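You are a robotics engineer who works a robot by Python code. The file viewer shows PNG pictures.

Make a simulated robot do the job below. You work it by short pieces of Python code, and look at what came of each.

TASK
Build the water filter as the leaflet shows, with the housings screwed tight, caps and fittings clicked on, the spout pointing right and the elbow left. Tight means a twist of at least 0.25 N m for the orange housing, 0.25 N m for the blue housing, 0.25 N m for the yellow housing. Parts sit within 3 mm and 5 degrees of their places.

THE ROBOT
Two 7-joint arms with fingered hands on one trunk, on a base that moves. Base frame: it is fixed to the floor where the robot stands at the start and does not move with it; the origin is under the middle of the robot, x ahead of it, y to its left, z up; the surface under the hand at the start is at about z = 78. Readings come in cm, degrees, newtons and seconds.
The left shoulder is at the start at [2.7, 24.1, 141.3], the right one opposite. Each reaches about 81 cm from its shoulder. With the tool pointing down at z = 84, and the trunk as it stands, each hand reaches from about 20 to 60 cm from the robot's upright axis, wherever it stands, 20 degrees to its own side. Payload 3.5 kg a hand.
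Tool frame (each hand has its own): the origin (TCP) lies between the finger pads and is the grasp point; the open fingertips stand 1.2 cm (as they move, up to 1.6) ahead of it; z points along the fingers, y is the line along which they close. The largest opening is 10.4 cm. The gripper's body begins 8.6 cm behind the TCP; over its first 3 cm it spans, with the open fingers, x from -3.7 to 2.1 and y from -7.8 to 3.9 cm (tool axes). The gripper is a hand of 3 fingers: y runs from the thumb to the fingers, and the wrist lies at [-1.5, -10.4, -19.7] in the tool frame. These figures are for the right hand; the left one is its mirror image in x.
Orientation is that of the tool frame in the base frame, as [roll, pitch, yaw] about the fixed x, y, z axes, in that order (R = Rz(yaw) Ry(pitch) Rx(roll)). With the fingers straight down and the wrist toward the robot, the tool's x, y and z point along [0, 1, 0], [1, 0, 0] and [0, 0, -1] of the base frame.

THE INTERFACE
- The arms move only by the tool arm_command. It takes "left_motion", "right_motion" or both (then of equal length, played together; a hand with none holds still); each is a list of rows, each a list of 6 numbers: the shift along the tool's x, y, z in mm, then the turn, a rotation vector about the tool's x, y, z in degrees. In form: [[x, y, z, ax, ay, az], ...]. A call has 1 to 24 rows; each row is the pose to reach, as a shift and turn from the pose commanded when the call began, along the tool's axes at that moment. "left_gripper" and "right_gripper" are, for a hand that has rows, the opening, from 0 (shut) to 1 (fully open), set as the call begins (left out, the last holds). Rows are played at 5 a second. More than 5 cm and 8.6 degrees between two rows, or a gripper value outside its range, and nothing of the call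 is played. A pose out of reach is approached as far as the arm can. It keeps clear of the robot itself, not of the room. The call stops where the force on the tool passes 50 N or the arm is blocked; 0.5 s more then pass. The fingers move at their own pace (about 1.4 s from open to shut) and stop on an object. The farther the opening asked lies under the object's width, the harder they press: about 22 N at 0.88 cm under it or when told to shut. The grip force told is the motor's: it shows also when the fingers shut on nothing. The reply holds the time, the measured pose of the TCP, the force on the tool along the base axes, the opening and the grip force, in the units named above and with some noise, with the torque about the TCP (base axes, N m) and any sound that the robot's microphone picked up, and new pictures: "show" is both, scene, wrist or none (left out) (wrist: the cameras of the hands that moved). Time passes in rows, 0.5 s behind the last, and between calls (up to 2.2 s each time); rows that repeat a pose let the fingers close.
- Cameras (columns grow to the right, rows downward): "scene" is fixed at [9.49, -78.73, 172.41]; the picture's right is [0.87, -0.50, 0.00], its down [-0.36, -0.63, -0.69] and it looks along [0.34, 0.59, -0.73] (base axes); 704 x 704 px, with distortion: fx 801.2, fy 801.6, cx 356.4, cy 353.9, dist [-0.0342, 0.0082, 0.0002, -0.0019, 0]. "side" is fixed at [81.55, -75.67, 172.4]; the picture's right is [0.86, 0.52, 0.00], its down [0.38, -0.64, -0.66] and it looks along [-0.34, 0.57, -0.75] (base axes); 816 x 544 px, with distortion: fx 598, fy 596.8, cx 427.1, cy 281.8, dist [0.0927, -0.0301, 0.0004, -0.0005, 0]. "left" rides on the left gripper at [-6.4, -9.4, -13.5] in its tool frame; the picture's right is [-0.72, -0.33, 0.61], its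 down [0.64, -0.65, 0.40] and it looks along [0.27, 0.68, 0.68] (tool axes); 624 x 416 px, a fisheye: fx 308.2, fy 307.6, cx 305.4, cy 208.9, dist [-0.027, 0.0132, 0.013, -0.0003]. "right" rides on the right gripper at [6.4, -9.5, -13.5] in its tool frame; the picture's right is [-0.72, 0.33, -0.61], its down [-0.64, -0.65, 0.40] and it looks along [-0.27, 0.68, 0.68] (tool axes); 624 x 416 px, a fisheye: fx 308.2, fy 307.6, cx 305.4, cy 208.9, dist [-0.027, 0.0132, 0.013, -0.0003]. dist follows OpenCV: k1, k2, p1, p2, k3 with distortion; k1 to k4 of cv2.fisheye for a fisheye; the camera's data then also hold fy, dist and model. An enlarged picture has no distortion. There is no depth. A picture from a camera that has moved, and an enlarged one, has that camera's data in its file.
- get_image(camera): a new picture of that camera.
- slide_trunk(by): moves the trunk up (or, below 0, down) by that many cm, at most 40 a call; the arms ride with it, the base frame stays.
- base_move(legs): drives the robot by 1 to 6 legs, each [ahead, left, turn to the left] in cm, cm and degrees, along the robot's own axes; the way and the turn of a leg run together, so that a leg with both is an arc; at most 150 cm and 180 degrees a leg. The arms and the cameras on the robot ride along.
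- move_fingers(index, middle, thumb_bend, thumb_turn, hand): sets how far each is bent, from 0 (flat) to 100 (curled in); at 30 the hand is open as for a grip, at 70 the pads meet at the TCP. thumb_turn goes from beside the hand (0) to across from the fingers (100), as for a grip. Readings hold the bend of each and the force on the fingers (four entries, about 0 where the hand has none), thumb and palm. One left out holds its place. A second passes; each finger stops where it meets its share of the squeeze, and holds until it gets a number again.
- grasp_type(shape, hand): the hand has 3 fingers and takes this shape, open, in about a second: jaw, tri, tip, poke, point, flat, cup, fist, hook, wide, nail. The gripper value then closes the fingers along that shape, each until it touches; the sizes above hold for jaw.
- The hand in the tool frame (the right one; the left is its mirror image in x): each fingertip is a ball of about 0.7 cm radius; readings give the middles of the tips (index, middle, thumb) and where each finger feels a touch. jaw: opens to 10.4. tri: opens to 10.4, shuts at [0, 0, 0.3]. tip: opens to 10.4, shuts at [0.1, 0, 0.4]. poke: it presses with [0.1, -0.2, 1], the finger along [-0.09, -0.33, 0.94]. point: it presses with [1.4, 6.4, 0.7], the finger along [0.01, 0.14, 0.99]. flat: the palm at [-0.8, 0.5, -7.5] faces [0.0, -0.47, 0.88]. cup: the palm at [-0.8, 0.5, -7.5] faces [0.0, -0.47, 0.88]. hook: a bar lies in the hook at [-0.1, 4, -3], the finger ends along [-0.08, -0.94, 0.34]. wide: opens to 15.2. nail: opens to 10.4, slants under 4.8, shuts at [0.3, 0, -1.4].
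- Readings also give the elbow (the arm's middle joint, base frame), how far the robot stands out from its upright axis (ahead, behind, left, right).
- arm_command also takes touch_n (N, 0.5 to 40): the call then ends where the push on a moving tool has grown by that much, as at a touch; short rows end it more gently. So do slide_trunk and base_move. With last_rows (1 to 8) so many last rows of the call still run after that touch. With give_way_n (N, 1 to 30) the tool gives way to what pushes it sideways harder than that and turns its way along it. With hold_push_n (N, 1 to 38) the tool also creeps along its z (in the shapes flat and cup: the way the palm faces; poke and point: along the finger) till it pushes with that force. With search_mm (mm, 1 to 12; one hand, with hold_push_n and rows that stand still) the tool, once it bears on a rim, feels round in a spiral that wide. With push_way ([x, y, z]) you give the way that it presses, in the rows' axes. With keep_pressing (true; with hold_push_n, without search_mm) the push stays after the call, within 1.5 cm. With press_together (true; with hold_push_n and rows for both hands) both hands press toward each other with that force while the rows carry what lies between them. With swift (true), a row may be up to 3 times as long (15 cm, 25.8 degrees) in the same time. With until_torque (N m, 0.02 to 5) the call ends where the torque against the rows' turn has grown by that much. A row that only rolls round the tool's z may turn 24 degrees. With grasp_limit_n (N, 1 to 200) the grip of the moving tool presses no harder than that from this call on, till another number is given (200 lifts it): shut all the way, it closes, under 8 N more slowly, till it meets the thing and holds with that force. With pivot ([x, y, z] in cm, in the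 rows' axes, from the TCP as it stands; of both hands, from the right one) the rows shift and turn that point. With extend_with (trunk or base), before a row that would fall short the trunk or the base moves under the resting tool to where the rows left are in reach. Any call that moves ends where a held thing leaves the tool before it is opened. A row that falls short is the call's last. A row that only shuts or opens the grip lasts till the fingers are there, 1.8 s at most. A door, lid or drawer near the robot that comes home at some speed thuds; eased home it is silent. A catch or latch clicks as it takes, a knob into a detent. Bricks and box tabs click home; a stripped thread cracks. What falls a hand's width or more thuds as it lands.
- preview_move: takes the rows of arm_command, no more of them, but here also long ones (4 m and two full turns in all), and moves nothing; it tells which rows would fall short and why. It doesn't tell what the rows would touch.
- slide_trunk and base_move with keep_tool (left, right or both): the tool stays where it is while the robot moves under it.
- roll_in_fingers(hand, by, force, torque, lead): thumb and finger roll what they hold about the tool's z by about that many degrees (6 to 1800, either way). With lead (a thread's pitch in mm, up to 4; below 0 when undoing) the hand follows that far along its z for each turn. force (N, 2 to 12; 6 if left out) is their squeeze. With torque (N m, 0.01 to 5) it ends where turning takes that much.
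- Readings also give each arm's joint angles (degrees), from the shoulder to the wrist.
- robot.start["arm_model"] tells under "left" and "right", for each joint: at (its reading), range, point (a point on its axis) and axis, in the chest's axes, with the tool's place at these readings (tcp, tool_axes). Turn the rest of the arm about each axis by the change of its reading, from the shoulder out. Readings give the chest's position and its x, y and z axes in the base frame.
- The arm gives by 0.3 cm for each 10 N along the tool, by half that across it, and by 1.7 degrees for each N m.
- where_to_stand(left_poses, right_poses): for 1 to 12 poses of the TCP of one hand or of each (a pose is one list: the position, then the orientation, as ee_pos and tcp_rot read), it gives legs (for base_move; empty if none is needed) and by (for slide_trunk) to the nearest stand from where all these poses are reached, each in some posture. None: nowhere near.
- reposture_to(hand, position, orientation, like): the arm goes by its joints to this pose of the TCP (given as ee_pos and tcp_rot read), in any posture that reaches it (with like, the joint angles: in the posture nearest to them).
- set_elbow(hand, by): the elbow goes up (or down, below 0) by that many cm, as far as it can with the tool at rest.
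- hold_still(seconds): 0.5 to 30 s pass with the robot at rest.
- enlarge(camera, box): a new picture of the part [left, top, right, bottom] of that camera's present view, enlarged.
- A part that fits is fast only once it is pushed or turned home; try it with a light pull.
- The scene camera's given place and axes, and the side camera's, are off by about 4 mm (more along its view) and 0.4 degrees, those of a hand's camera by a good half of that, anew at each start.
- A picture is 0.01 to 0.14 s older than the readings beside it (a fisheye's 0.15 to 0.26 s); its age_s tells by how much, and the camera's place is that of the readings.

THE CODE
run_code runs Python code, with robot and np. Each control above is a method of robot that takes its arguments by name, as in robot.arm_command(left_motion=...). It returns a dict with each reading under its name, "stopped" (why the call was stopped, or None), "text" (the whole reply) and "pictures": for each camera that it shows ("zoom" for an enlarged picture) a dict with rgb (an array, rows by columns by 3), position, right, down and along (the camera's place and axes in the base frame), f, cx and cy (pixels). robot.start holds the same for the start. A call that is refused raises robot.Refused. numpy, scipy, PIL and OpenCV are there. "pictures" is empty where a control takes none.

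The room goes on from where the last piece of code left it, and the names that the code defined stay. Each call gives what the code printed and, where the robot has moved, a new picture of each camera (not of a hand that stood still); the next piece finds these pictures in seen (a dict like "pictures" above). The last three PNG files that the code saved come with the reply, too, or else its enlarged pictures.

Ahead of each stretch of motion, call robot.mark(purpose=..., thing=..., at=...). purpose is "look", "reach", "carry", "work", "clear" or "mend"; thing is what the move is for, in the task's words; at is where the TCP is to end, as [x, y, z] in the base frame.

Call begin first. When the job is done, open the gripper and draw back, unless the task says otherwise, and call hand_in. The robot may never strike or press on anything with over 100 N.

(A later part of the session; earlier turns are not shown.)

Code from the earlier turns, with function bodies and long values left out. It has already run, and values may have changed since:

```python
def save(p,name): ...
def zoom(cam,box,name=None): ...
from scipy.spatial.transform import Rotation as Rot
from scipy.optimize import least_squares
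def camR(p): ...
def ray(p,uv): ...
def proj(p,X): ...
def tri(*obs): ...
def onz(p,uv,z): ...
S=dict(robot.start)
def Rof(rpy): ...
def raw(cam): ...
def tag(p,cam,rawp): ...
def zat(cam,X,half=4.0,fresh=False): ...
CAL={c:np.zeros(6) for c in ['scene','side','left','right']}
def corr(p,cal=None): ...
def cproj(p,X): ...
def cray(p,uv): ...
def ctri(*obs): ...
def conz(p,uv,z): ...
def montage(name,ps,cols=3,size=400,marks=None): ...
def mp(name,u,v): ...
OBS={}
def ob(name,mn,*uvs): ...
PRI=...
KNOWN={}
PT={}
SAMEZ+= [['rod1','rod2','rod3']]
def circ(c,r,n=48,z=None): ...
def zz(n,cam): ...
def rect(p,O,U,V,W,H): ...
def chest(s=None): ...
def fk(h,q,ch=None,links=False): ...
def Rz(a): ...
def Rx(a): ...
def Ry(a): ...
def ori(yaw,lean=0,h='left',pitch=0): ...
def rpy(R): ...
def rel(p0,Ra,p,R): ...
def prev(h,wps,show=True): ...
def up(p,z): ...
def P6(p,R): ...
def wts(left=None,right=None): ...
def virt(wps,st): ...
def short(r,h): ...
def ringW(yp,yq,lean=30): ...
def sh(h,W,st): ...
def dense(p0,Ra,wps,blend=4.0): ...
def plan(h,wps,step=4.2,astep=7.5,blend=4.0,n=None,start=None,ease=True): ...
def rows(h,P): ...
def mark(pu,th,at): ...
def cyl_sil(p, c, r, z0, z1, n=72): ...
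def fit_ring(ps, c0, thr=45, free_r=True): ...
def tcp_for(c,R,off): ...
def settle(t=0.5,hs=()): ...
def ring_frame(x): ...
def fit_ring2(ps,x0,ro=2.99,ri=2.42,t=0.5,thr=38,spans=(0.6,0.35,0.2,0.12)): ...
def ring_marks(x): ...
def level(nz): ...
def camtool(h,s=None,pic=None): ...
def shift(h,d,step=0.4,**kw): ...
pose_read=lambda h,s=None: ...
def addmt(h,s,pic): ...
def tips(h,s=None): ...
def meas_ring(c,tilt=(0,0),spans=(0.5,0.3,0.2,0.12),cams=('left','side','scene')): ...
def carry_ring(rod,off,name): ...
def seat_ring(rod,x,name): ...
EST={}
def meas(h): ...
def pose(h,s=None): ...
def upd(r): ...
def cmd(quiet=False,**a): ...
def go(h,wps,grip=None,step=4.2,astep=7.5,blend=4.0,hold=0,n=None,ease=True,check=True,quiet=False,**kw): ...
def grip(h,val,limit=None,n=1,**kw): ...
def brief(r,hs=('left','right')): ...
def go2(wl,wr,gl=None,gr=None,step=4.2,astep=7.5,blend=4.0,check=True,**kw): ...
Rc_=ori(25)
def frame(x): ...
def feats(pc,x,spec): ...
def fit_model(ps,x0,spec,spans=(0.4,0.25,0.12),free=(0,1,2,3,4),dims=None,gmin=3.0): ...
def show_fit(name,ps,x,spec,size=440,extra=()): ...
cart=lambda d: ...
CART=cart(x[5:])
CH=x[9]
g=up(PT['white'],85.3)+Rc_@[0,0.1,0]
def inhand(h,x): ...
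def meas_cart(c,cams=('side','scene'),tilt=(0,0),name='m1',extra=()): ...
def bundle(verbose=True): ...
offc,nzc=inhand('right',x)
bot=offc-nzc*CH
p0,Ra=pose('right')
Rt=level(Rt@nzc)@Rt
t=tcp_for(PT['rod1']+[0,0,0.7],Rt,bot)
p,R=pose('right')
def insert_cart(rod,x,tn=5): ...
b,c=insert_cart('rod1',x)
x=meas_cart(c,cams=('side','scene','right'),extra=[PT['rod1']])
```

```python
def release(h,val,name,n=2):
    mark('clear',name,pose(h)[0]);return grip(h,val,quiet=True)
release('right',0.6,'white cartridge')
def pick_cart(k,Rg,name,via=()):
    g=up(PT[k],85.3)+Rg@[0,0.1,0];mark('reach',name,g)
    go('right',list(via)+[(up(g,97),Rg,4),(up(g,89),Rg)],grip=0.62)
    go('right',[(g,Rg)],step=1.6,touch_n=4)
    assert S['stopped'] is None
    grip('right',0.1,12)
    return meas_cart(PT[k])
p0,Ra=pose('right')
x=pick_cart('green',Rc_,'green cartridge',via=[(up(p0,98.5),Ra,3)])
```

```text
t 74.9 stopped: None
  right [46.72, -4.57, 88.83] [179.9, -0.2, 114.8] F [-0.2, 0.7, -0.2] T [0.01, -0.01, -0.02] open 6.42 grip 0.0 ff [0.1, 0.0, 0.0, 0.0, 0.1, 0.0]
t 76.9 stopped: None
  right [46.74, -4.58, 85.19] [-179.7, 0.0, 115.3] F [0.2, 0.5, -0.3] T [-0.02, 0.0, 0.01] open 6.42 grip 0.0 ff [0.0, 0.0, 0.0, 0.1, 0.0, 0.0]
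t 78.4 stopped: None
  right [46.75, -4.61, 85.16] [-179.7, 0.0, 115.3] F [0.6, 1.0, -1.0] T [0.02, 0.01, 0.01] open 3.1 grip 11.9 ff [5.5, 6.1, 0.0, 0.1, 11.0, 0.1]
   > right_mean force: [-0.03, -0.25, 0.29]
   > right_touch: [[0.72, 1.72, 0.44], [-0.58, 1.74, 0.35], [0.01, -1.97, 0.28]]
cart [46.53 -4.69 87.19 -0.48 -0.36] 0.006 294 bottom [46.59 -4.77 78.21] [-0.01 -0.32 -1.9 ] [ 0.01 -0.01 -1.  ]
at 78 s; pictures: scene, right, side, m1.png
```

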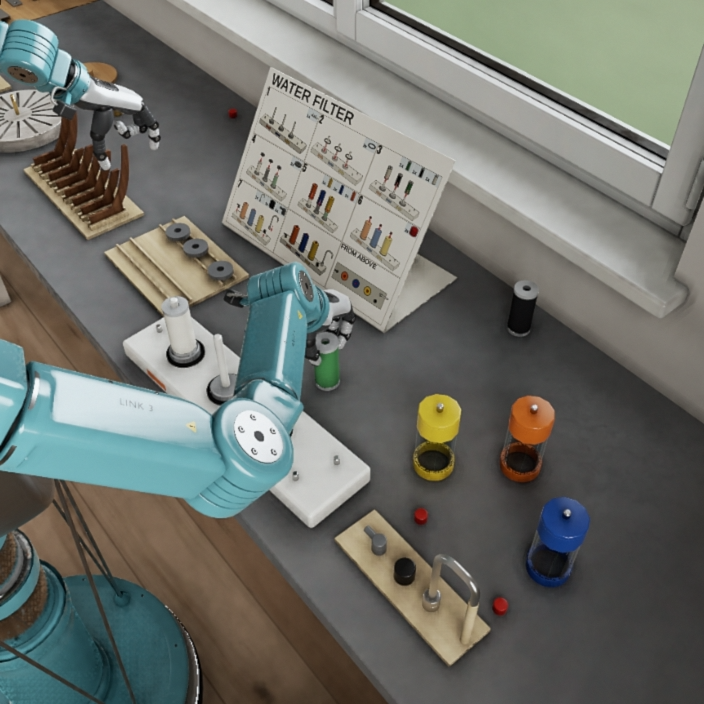

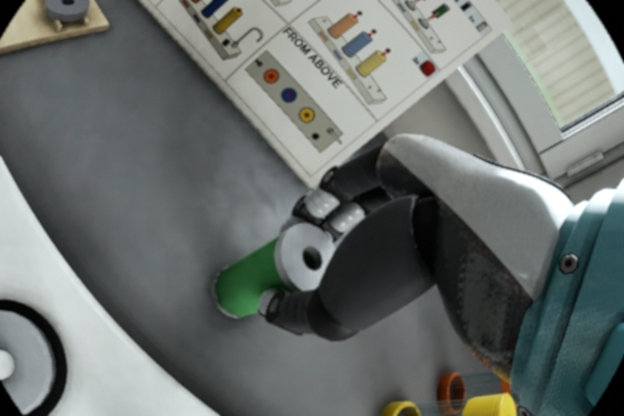

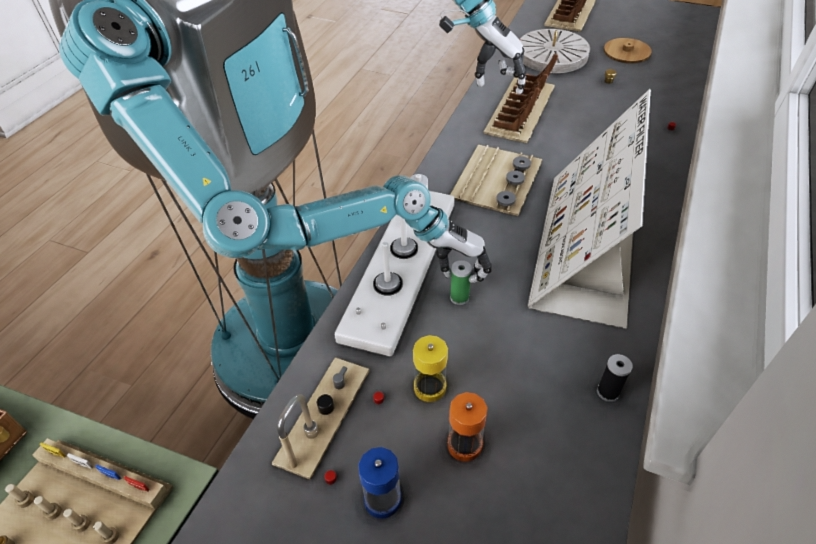

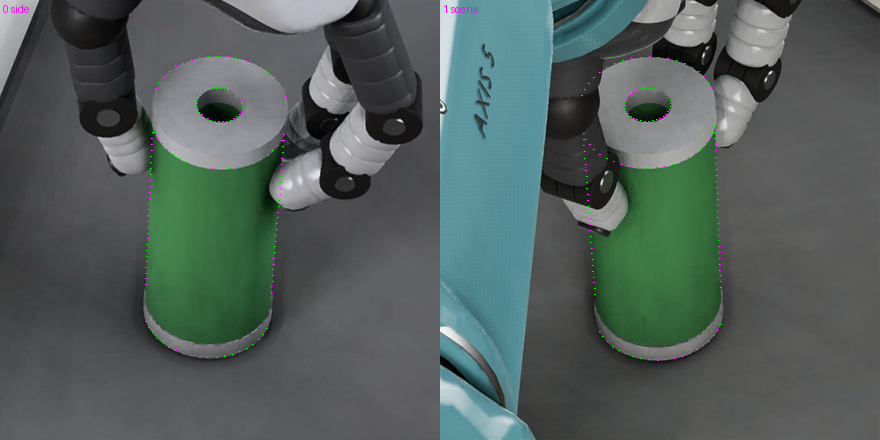

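```python
def carry_cart(rod,x,name,Rt,via=None):
    offc,nzc=inhand('right',x);bot=offc-nzc*CH
    p0,Ra=pose('right');Rt=level(Rt@nzc)@Rt
    t=tcp_for(PT[rod]+[0,0,0.7],Rt,bot);d=t-p0;d[2]=0;d/=np.linalg.norm(d)
    mark('carry',name,tcp_for(up(PT[rod],83.2),Rt,bot))
    if via is None: via=[(p0+[0,0,4],Ra,2),(up(p0,104)+d*2,Ra,6)]
    go('right',via+[(t-d*2+[0,0,2],Rt,2.5),(t,Rt)],hold=1)
    p,R=pose('right');x=meas_cart(p+R@offc,cams=('side','scene','right'),extra=[PT[rod]]);print(PT[rod],'predicted bottom',p+R@bot)
    return x
x=carry_cart('rod3',x,'green cartridge onto the right rod',ori(25))
```

```text
t 80.7 stopped: None
  right [34.02, -11.72, 101.31] [180.0, -0.5, 115.0] F [-0.4, -0.2, -0.9] T [-0.02, 0.01, 0.01] open 3.05 grip 11.8 ff [5.5, 6.1, 0.0, 0.1, 10.9, 0.1]
   > right_touch: [[0.71, 1.68, 0.43], [-0.62, 1.73, 0.4], [0.04, -1.99, 0.32]]
cart [ 33.78 -11.86 103.21  -0.03  -0.78] 0.013 410 bottom [ 33.9  -11.87  94.23] [ 0.02 -0.3  -1.99] [ 0.02 -0.01 -1.  ]
[ 33.9  -11.87  93.4 ] predicted bottom [ 33.84 -11.88  94.13]
at 81 s; pictures: scene, right, side, m1.png
```

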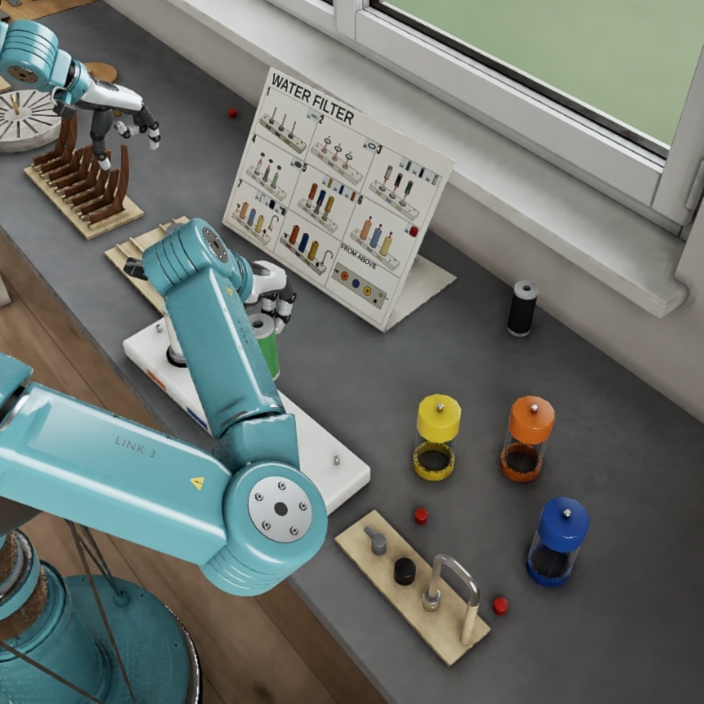

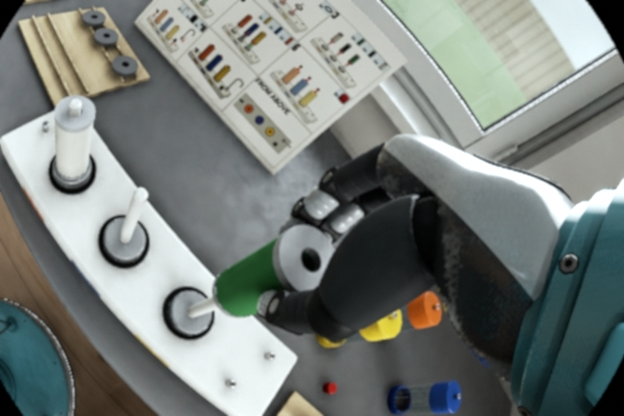

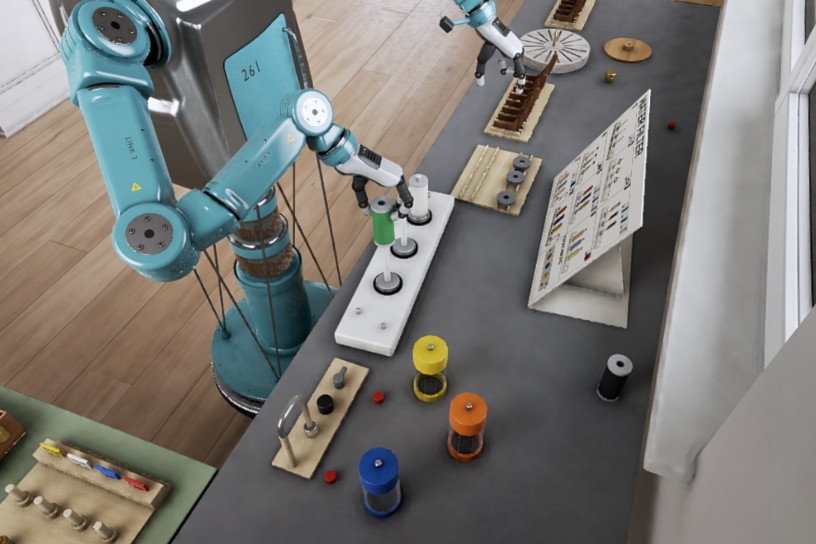

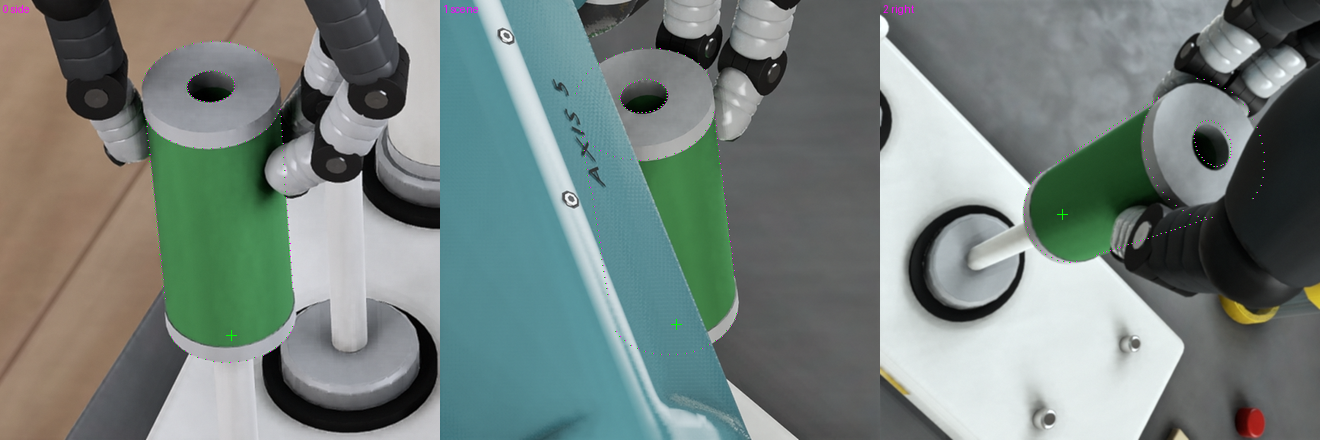

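```python
b,c=insert_cart('rod3',x)
assert b[2]<83.45
release('right',0.6,'green cartridge')
Rb_=ori(15)
p0,Ra=pose('right')
for st in [(0,-6,40,0),(1,-8,40,0),(2,-10,35,0),(2,-10,40,0)]:
    print(st,sh('right',[(np.array([52,-12,101.]),Rb_),(up(PT['black'],96),Rb_),(up(PT['black'],85.3),Rb_)],st))
for st in [(-10,-4,15,0),(-10,-5,20,0),(-12,-3,20,0)]:
    print(st,'org',sh('right',[(up(PT['org'],100),ori(0)),(up(PT['org'],88.5),ori(0))],st))
    print('   blu',sh('right',[(up(PT['blu'],100),ori(-10)),(up(PT['blu'],88.5),ori(-10))],st))
    for rd in ['rod1','rod3']:
        print('  ',rd,sh('right',[(up(PT[rd],105),ori(60)),(up(PT[rd],105),ori(130))]+[(up(PT[rd],93),ori(y)) for y in (130,150,120,80,40,20,0,-20,-40)],st))
```

```text
t 86.1 stopped: stopped in row 18 (right hand): the force on the tool changed by as much as was asked; the commanded pose now lies on the row's line, as far along as the tool got
  right [34.15, -11.65, 90.15] [-179.2, -0.6, 115.0] F [-1.0, -0.9, 2.0] T [0.01, 0.0, 0.01] open 3.12 grip 12.0 ff [5.7, 6.2, 0.1, 0.0, 11.7, 0.0]
   > right_touch: [[0.72, 1.69, 0.44], [-0.66, 1.64, 0.39], [-0.13, -2.05, 0.24]]
bottom [ 33.89 -11.83  83.2 ]
(0, -6, 40, 0) ok
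(1, -8, 40, 0) ok
(2, -10, 35, 0) ok
(2, -10, 40, 0) ok
(-10, -4, 15, 0) org ok
   blu ok
   rod1 ok
   rod3 ok
(-10, -5, 20, 0) org ok
   blu ok
   rod1 ok
   rod3 ok
(-12, -3, 20, 0) org ok
   blu ok
   rod1 ok
   rod3 ok
at 88 s; pictures: scene, right, side
```

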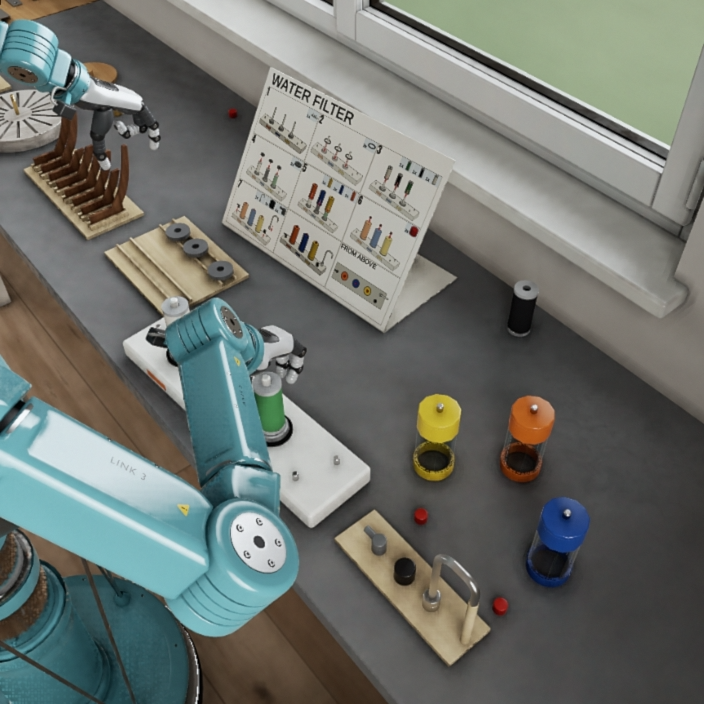

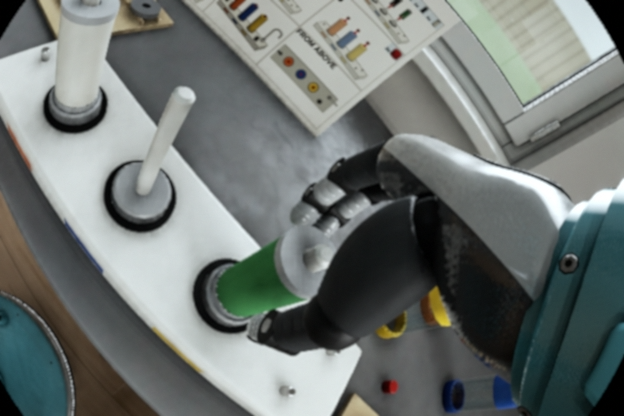

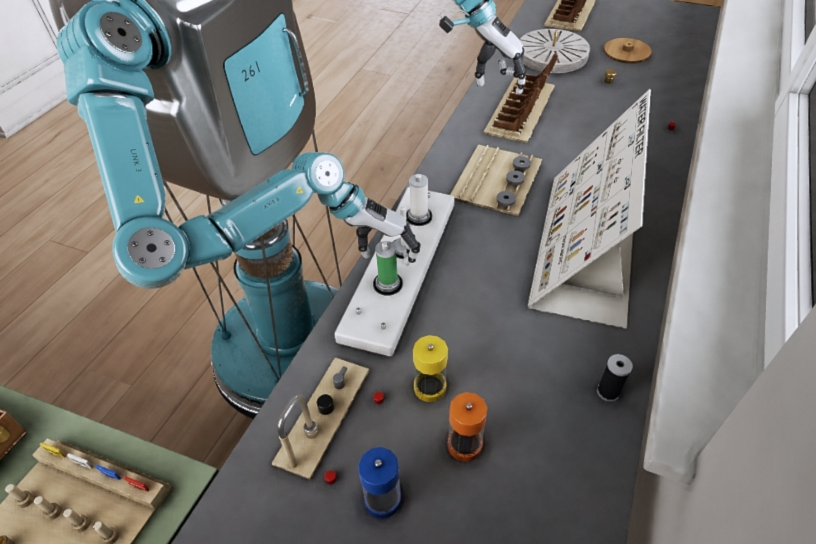

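```python
sd=raw('side');sc=raw('scene')
print('sill',conz(sd,(644,465),92.3),conz(sd,(700,140),92.3),conz(sd,(722,10),92.3),conz(sc,(455,178),92.3),S['right_elbow'])
Rb_=ori(-40,35,'right');gb=up(PT['black'],85.2)+Rb_@[0,0.15,-0.3];ld=Rz(-40)@[0,-1,0]
for st in [(0,-7,33,0),(-1,-6,32,0),(1,-8,30,0),(1,-8,35,0)]:
    print(st,sh('right',[(np.array([52,-16,101.]),ori(-10,20,'right')),(gb+ld*9+[0,0,6],Rb_),(gb,Rb_),(gb+[-5,-1,5],Rb_),(np.array([55,-12,105.]),Rb_)],st))
for st in [(-10,-4,15,0),(-10,-5,18,0)]:
  for yaw in (-30,-10,10):
    Rt=ori(yaw,35,'right')
    print(st,yaw,sh('right',[(np.array([42,-20,105.]),ori(-40,35,'right')),(up(PT['rod2'],103),Rt),(up(PT['rod2'],90),Rt)],st))
```

```text
sill [ 88.25 -28.58  92.3 ] [74.86 51.7  92.3 ] [ 63.29 116.2   92.3 ] [82.62 14.55 92.3 ] [16.74, -43.96, 109.64]
(0, -7, 33, 0) ok
(-1, -6, 32, 0) ok
(1, -8, 30, 0) ok
(1, -8, 35, 0) ok
(-10, -4, 15, 0) -30 ok
(-10, -4, 15, 0) -10 ok
(-10, -4, 15, 0) 10 ok
(-10, -5, 18, 0) -30 ok
(-10, -5, 18, 0) -10 ok
(-10, -5, 18, 0) 10 ok
at 88 s; pictures: scene, side
```

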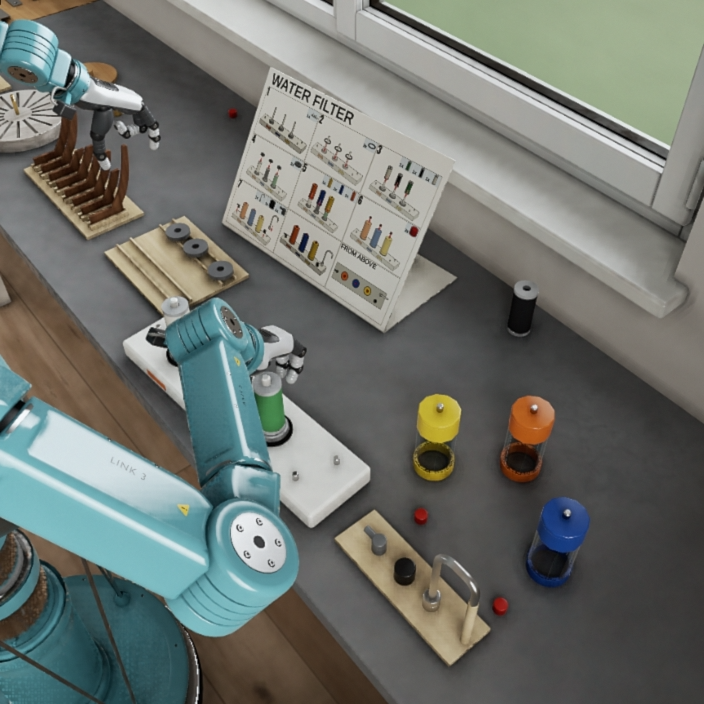

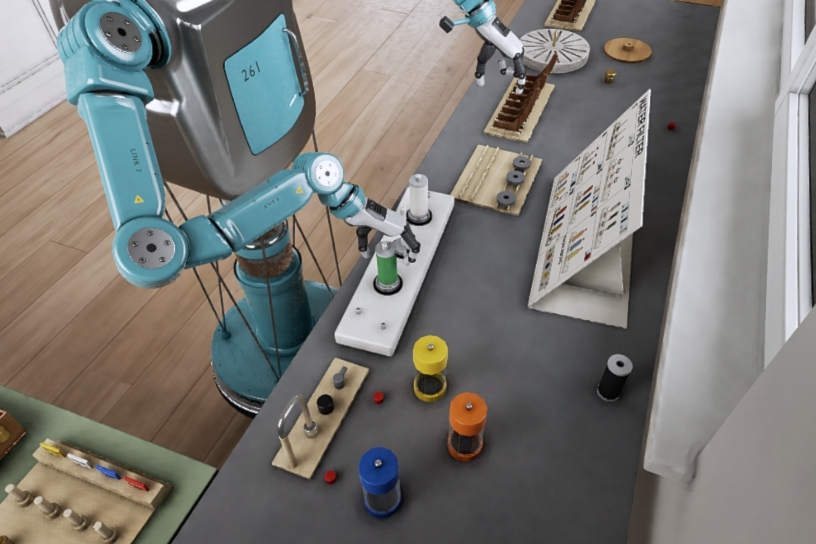

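```python
def leg_to(x,y,th):
    x0,y0,th0=S['robot x, y, heading'];d=th-th0;v=Rz(-(th0+d/2))@[x-x0,y-y0,0]
    k=1 if abs(d)<1 else np.radians(d/2)/np.sin(np.radians(d/2))
    return [float(v[0]*k),float(v[1]*k),float(d)]
def drive(*targets,**kw):
    legs=[];keep=list(S['robot x, y, heading'])
    for t in targets: legs.append(leg_to(*t));S['robot x, y, heading']=list(t)
    S['robot x, y, heading']=keep
    r=brief(robot.base_move(legs=legs,**kw));EST.clear();print(S['robot x, y, heading'],S['left_elbow'],S['right_elbow']);return r
p0,Ra=pose('right')
mark('reach','black cartridge',gb)
go('right',[(up(p0,99),Ra,4),(np.array([41.5,-30,101.]),ori(-35,25,'right'))],grip=0.62)
print(S['right_elbow'])
drive((0,-7,33))
```

```text
t 90.4 stopped: None
  right [41.47, -30.01, 101.06] [-179.8, -25.1, 54.9] F [-1.5, -0.5, -0.1] T [-0.01, -0.03, 0.01] open 6.37 grip 0.1 ff [0.0, 0.1, 0.0, 0.0, 0.0, 0.0]
[10.24, -54.07, 118.39]
t 92.1 stopped: None
  left [22.97, 47.52, 101.2] [179.8, 0.0, 123.3] F [0.2, -0.3, 0.1] T [0.02, -0.04, -0.02] open 7.06 grip 0.0 ff [0.1, 0.0, 0.0, 0.0, 0.1, 0.0]
  right [56.65, -9.82, 101.09] [-179.7, -24.9, 78.1] F [-0.7, -0.2, -0.2] T [-0.01, -0.01, 0.0] open 6.37 grip 0.0 ff [0.0, 0.0, 0.0, 0.1, 0.0, 0.0]
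[-0.29, -6.57, 33.5] [-14.29, 45.78, 125.15] [37.68, -44.58, 118.37]
at 92 s; pictures: scene, right, left, side
```

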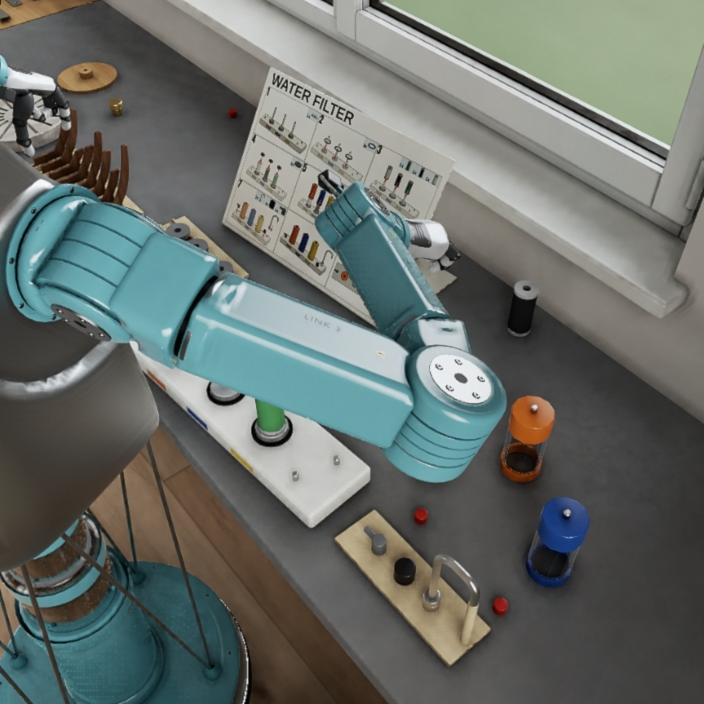

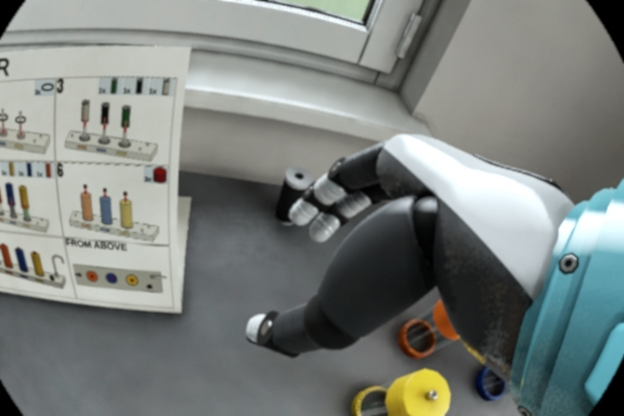

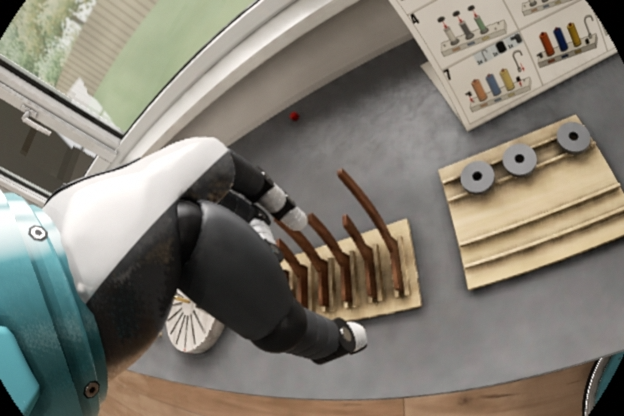

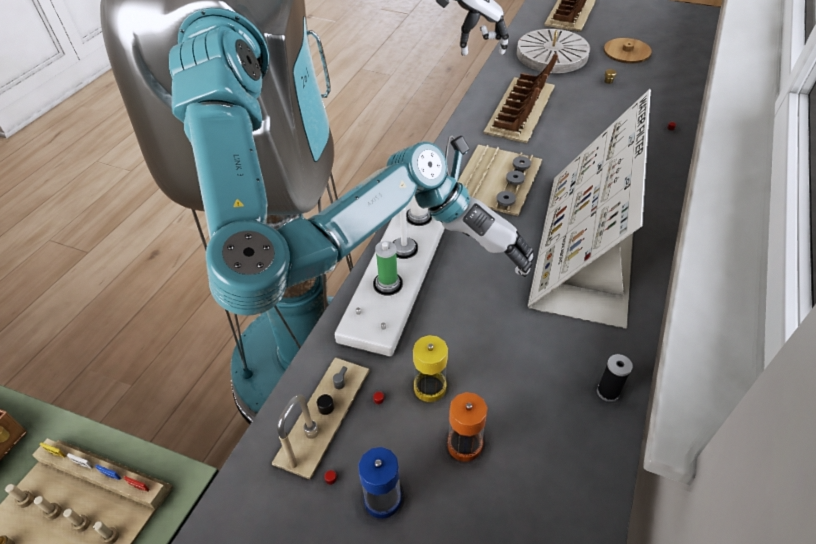

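```python
mark('reach','black cartridge',gb)
go('right',[(gb+ld*9+[0,0,5],Rb_,5),(gb+ld*3.5+[0,0,1.5],Rb_)])
print(pose('right')[0],gb+ld*3.5+[0,0,1.5],S['right_elbow'])
go('right',[(gb,Rb_)],step=1.4,touch_n=3)
assert S['stopped'] is None
grip('right',0.1,12)
x=meas_cart(PT['black'],cams=('side','scene','right'))
```

```text
t 94.1 stopped: None
  right [77.78, -13.18, 86.84] [-179.6, -34.7, 49.8] F [0.0, -0.1, 0.4] T [-0.02, -0.03, 0.0] open 6.36 grip 0.1 ff [0.0, 0.0, 0.1, 0.1, 0.1, 0.1]
[ 77.82 -13.14  86.86] [ 77.7  -13.13  86.95] [39.6, -31.79, 109.12]
t 96.3 stopped: None
  right [79.97, -10.28, 85.49] [179.7, -35.4, 50.1] F [-0.5, -0.1, -0.2] T [-0.02, 0.01, -0.03] open 6.36 grip 0.0 ff [0.0, 0.1, 0.0, 0.0, 0.0, 0.1]
t 97.8 stopped: None
  right [79.96, -10.28, 85.44] [179.7, -35.4, 50.1] F [0.3, 0.8, 0.5] T [0.01, 0.01, 0.03] open 3.19 grip 12.1 ff [5.4, 5.9, 0.0, 0.0, 11.4, 0.1]
   > right_mean force: [0.01, -0.14, 0.17]
   > right_touch: [[0.66, 1.67, 0.33], [-0.78, 1.68, 0.43], [0.0, -2.01, 0.22]]
cart [ 79.74 -10.2   87.16   0.62  -0.89] 0.021 314 bottom [ 79.88 -10.11  78.18] [ 0.95 -0.25 -1.37] [ 0.56 -0.   -0.83]
at 98 s; pictures: scene, right, side, m1.png
```

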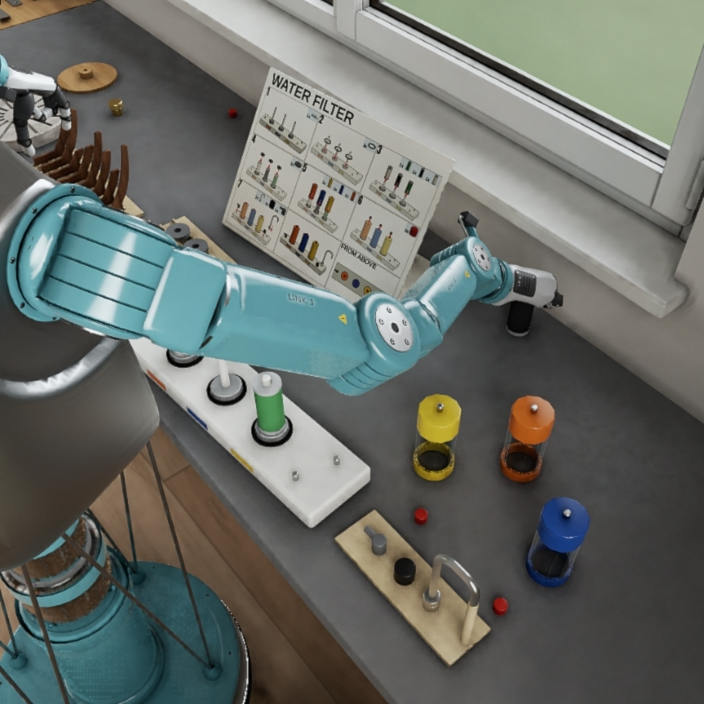

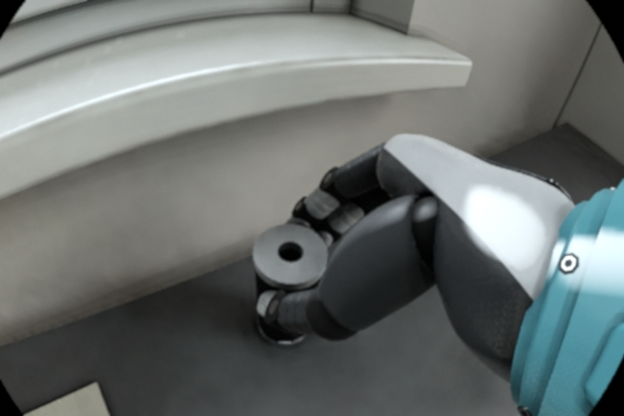

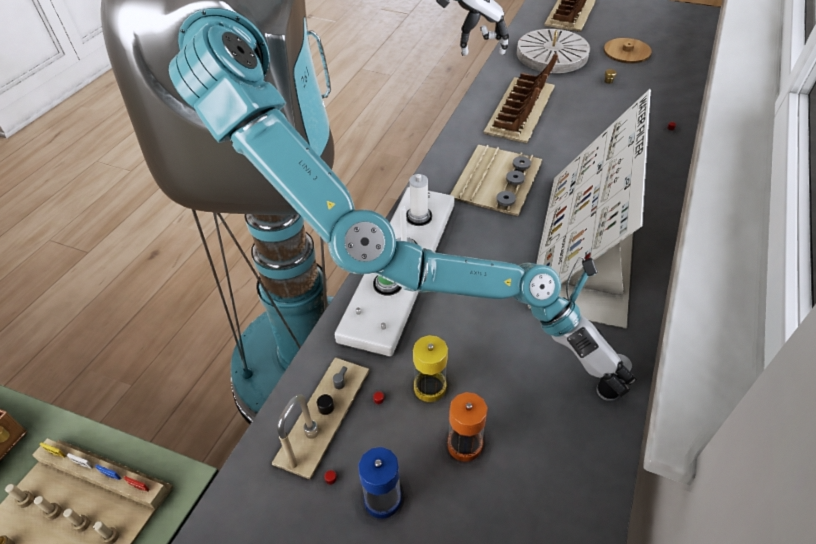

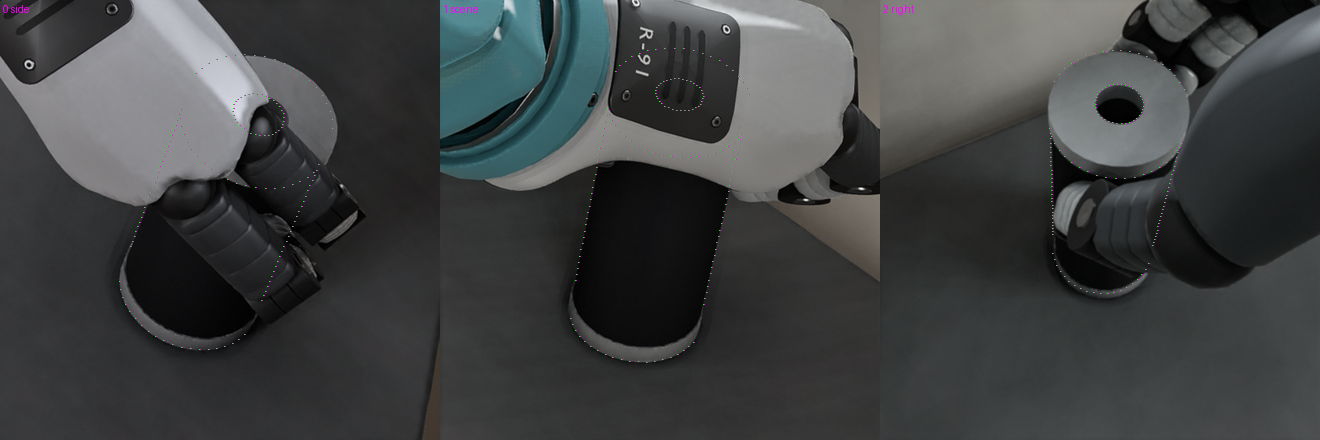

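```python
offc,nzc=inhand('right',x)
p0,Ra=pose('right')
mark('carry','black cartridge onto the middle rod',up(PT['rod2'],90.5))
go('right',[(p0+[-1.2,-0.6,2.0],Ra,1.5),(p0+[-9,-3,8],Ra,6),(np.array([60,-9,102.]),ori(-15,35,'right'),8),(np.array([49,-1,104.]),ori(5,35,'right'))])
drive((-10.5,-4,15))
p,R=pose('right');x=meas_cart(p+R@offc,cams=('side','scene','right'))
```

```text
t 100.4 stopped: None
  right [49.05, -0.84, 104.03] [-179.8, -35.0, 94.8] F [-0.2, 0.2, -0.2] T [0.02, 0.0, -0.03] open 3.1 grip 11.9 ff [5.1, 5.8, 0.0, 0.1, 10.9, 0.0]
   > right_touch: [[0.66, 1.68, 0.28], [-0.85, 1.71, 0.42], [0.03, -2.07, 0.22]]
t 102.1 stopped: None
  left [28.73, 40.09, 101.11] [179.9, 0.0, 104.8] F [-0.5, 0.0, 0.7] T [0.05, 0.0, 0.01] open 7.06 grip 0.1 ff [0.1, 0.1, 0.0, 0.1, 0.0, 0.0]
  right [38.27, -14.07, 104.05] [-179.8, -35.2, 76.4] F [-0.4, -0.4, -0.3] T [-0.01, -0.04, -0.04] open 3.1 grip 12.0 ff [5.1, 5.8, 0.1, 0.0, 10.8, 0.0]
   > right_touch: [[0.7, 1.73, 0.28], [-0.7, 1.66, 0.44], [0.02, -2.03, 0.42]]
[-10.3, -4.19, 14.7] [-6.82, 49.91, 125.12] [14.68, -49.5, 115.21]
cart [ 37.97 -14.06 105.72   1.01  -0.08] 0.016 359 bottom [ 37.98 -13.9   96.74] [ 0.9  -0.27 -1.34] [ 0.56  0.   -0.83]
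at 102 s; pictures: scene, right, left, side, m1.png
```

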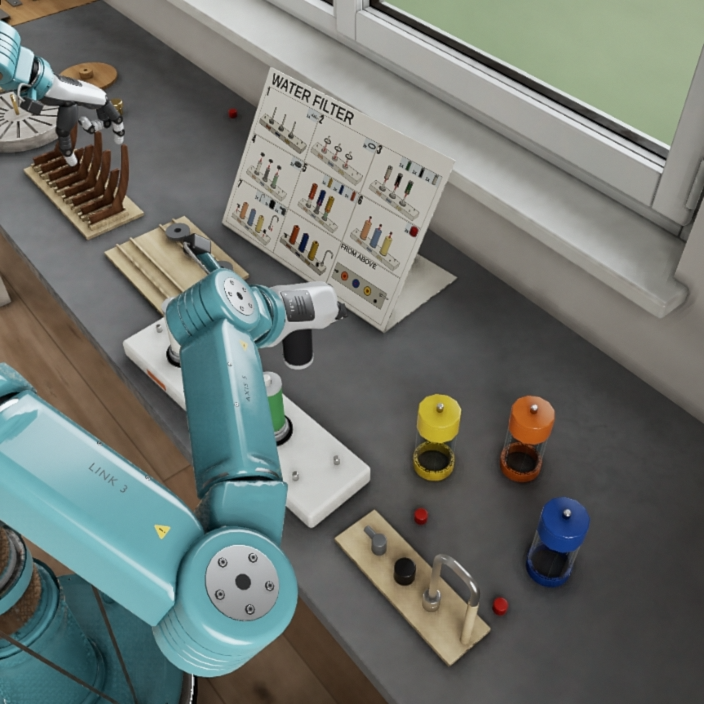

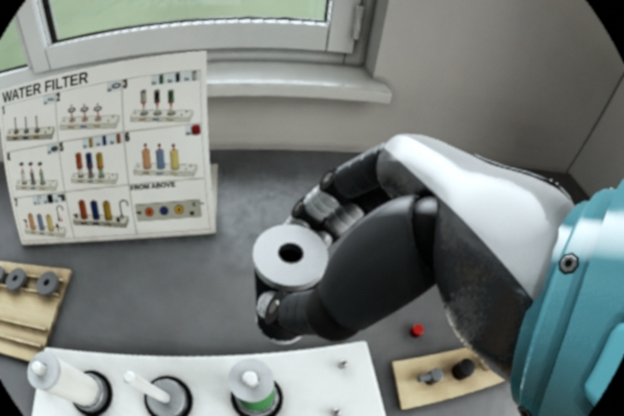

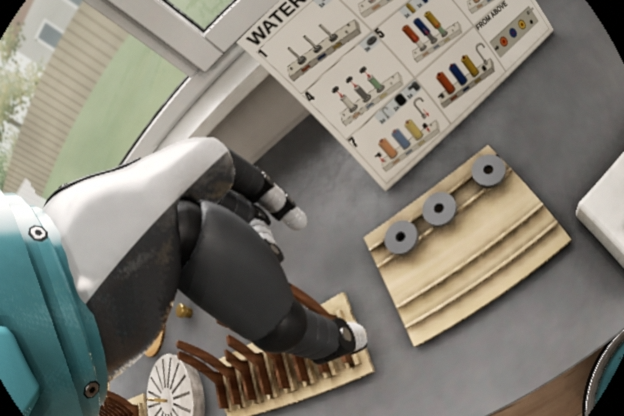

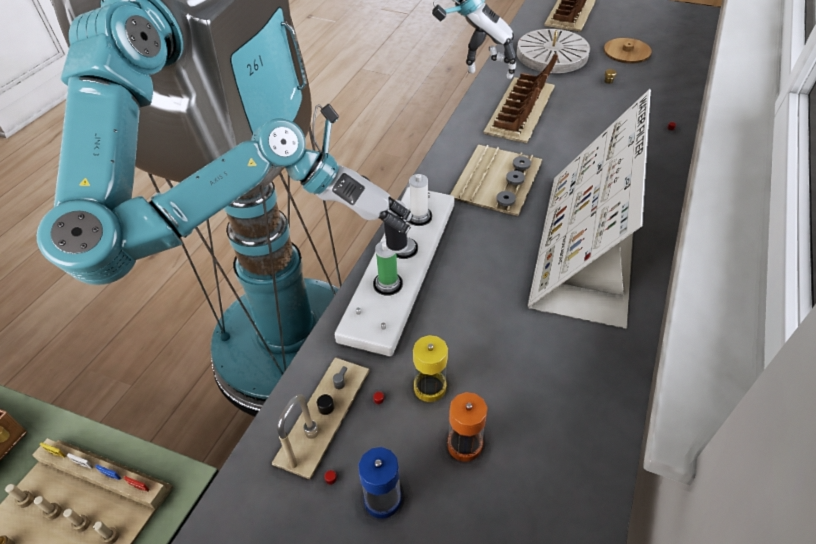

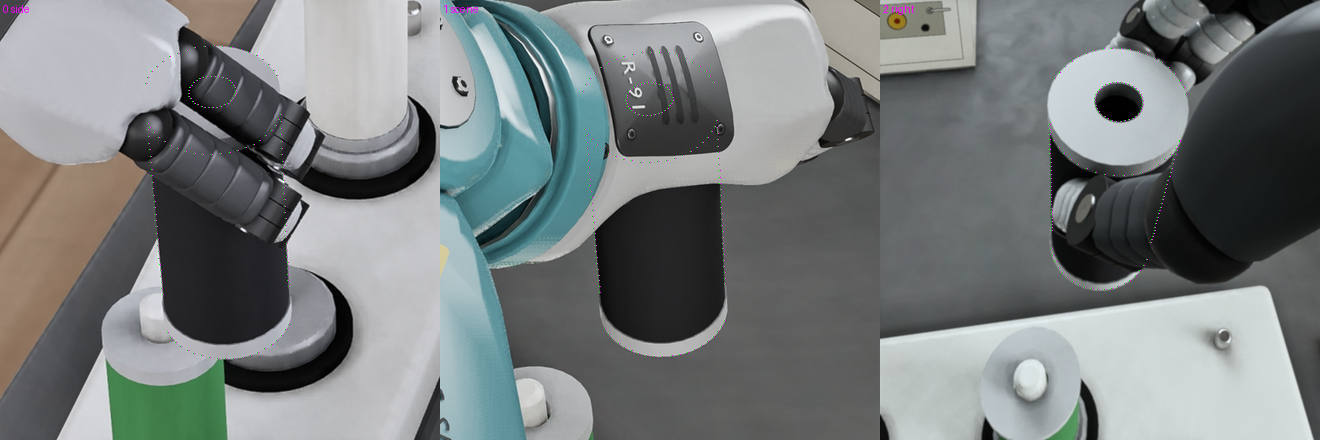

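```python
x=carry_cart('rod2',x,'black cartridge onto the middle rod',ori(-10,35,'right'),via=[])
```

```text
t 103.5 stopped: None
  right [31.48, -1.92, 101.4] [179.9, -33.9, 80.0] F [-0.5, 0.5, -0.8] T [0.02, 0.0, 0.02] open 3.09 grip 12.1 ff [5.1, 5.9, 0.0, 0.0, 11.0, 0.0]
   > right_touch: [[0.76, 1.76, 0.33], [-0.76, 1.76, 0.34], [0.02, -2.08, 0.26]]
cart [ 31.27  -1.78 103.09  -0.52  -0.48] 0.015 349 bottom [31.35 -1.86 94.11] [ 0.95 -0.29 -1.37] [ 0.56 -0.01 -0.83]
[31.33 -1.76 93.38] predicted bottom [31.3  -1.84 94.06]
at 104 s; pictures: scene, right, side, m1.png
```

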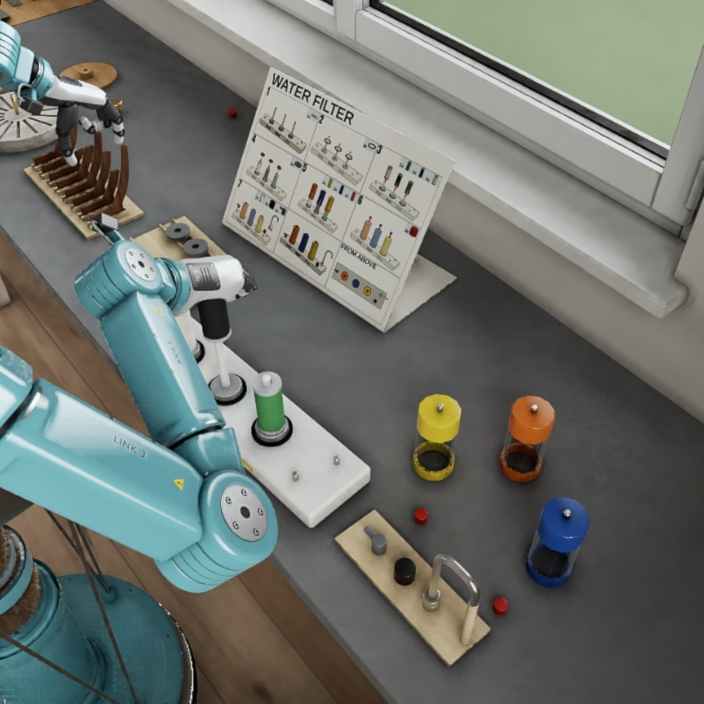

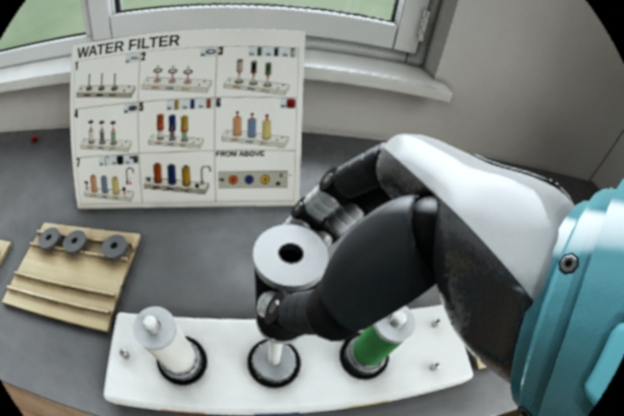

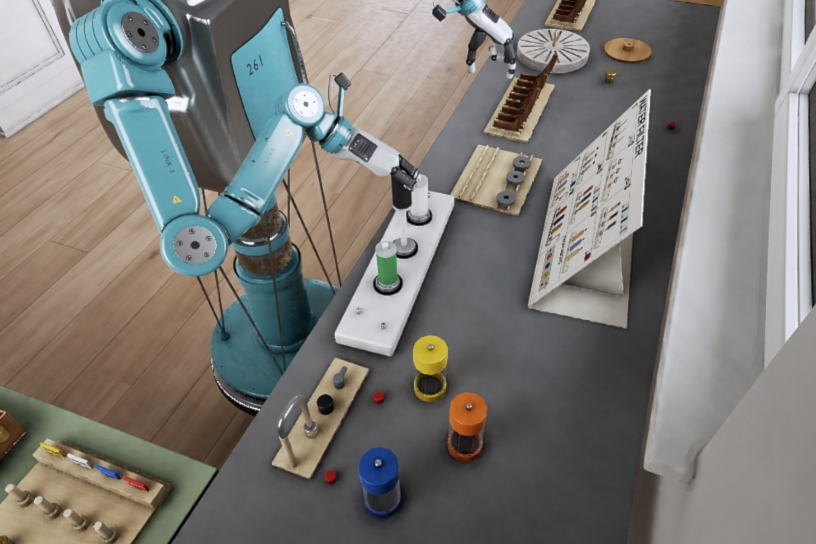

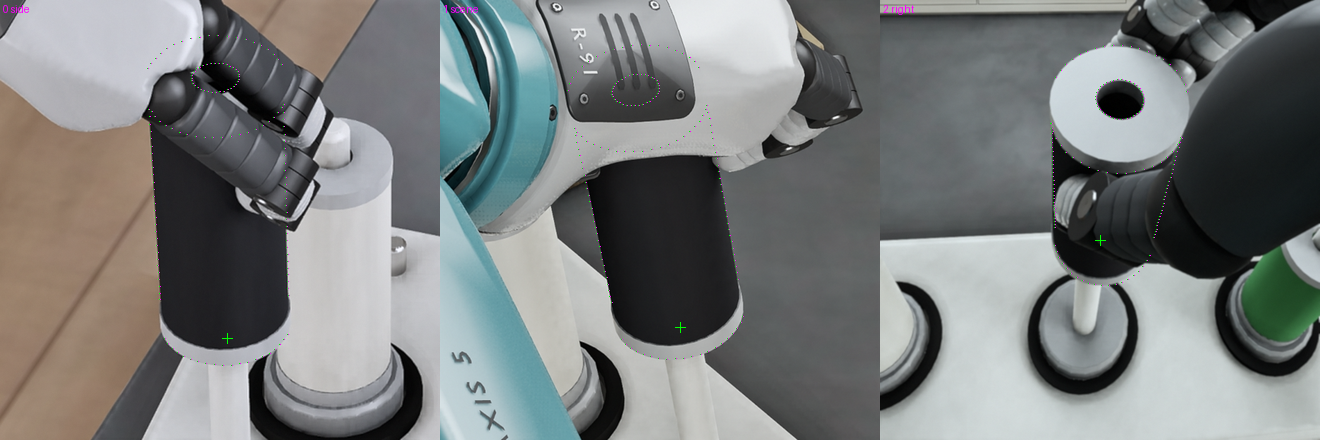

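```python
b,c=insert_cart('rod2',x)
assert b[2]<83.45
release('right',0.6,'black cartridge')
Rd=ori(10)
mark('reach','first grey disc',up(PT['disc3'],80.4))
brief(robot.grasp_type(shape='tri',hand='left'),('left',));print(S['left_fingertips'])
p0,Ra=pose('right')
go2([(up(PT['disc3'],93),Rd,6),(up(PT['disc3'],83),Rd)],[(up(p0,99),Ra,4),(np.array([48,-32,101.]),ori(0,10,'right'),8),(up(PT['blu'],97),ori(-10))],gl=0.62,gr=0.75)
print(S['left_fingertips'],S['right_fingertips'])
for yaw in (-20,-5,10):
    print(yaw,short(prev('left',[(up(PT['disc3'],97),Rd),(up(PT['rod3'],97),ori(yaw)),(up(PT['rod3'],92.8),ori(yaw))],False),'left'))
```

```text
t 108.9 stopped: stopped in row 18 (right hand): the force on the tool changed by as much as was asked; the commanded pose now lies on the row's line, as far along as the tool got
  right [31.55, -1.79, 90.52] [-179.5, -34.7, 79.8] F [-0.4, -1.2, 0.7] T [-0.05, -0.09, 0.0] open 3.08 grip 12.2 ff [4.9, 6.2, 0.0, 0.0, 11.4, 0.0]
   > right_touch: [[0.66, 1.71, 0.21], [-0.81, 1.7, 0.31], [-0.02, -2.03, 0.27]]
bottom [31.33 -1.65 83.26]
t 111.3 stopped: None
  left [28.76, 40.08, 101.09] [180.0, 0.0, 104.7] F [0.1, -0.1, 0.4] T [0.01, -0.02, 0.01] open 9.49 grip 0.1 ff [0.0, 0.0, 0.0, 0.0, 0.0, 0.0]
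[[-0.92, 5.76, 0.35], [0.93, 5.24, 0.49], [0.03, -5.92, 0.14]]
t 115.8 stopped: None
  left [41.96, 25.88, 83.11] [179.8, 0.2, 100.1] F [1.0, 0.0, -0.4] T [0.02, 0.03, -0.02] open 6.57 grip 0.0 ff [0.1, 0.0, 0.1, 0.0, 0.1, 0.0]
  right [56.28, -47.31, 96.93] [-179.6, -0.4, 79.7] F [-0.4, -1.1, -0.2] T [0.0, -0.02, 0.0] open 7.75 grip 0.1 ff [0.0, 0.0, 0.1, 0.0, 0.0, 0.0]
[[-0.92, 3.92, 0.41], [0.95, 3.88, 0.45], [0.04, -3.98, 0.36]] [[0.84, 4.59, 0.46], [-0.83, 4.61, 0.35], [0.03, -4.7, 0.27]]
-20 ok
-5 ok
10 ok
at 116 s; pictures: scene, right, left, side
```

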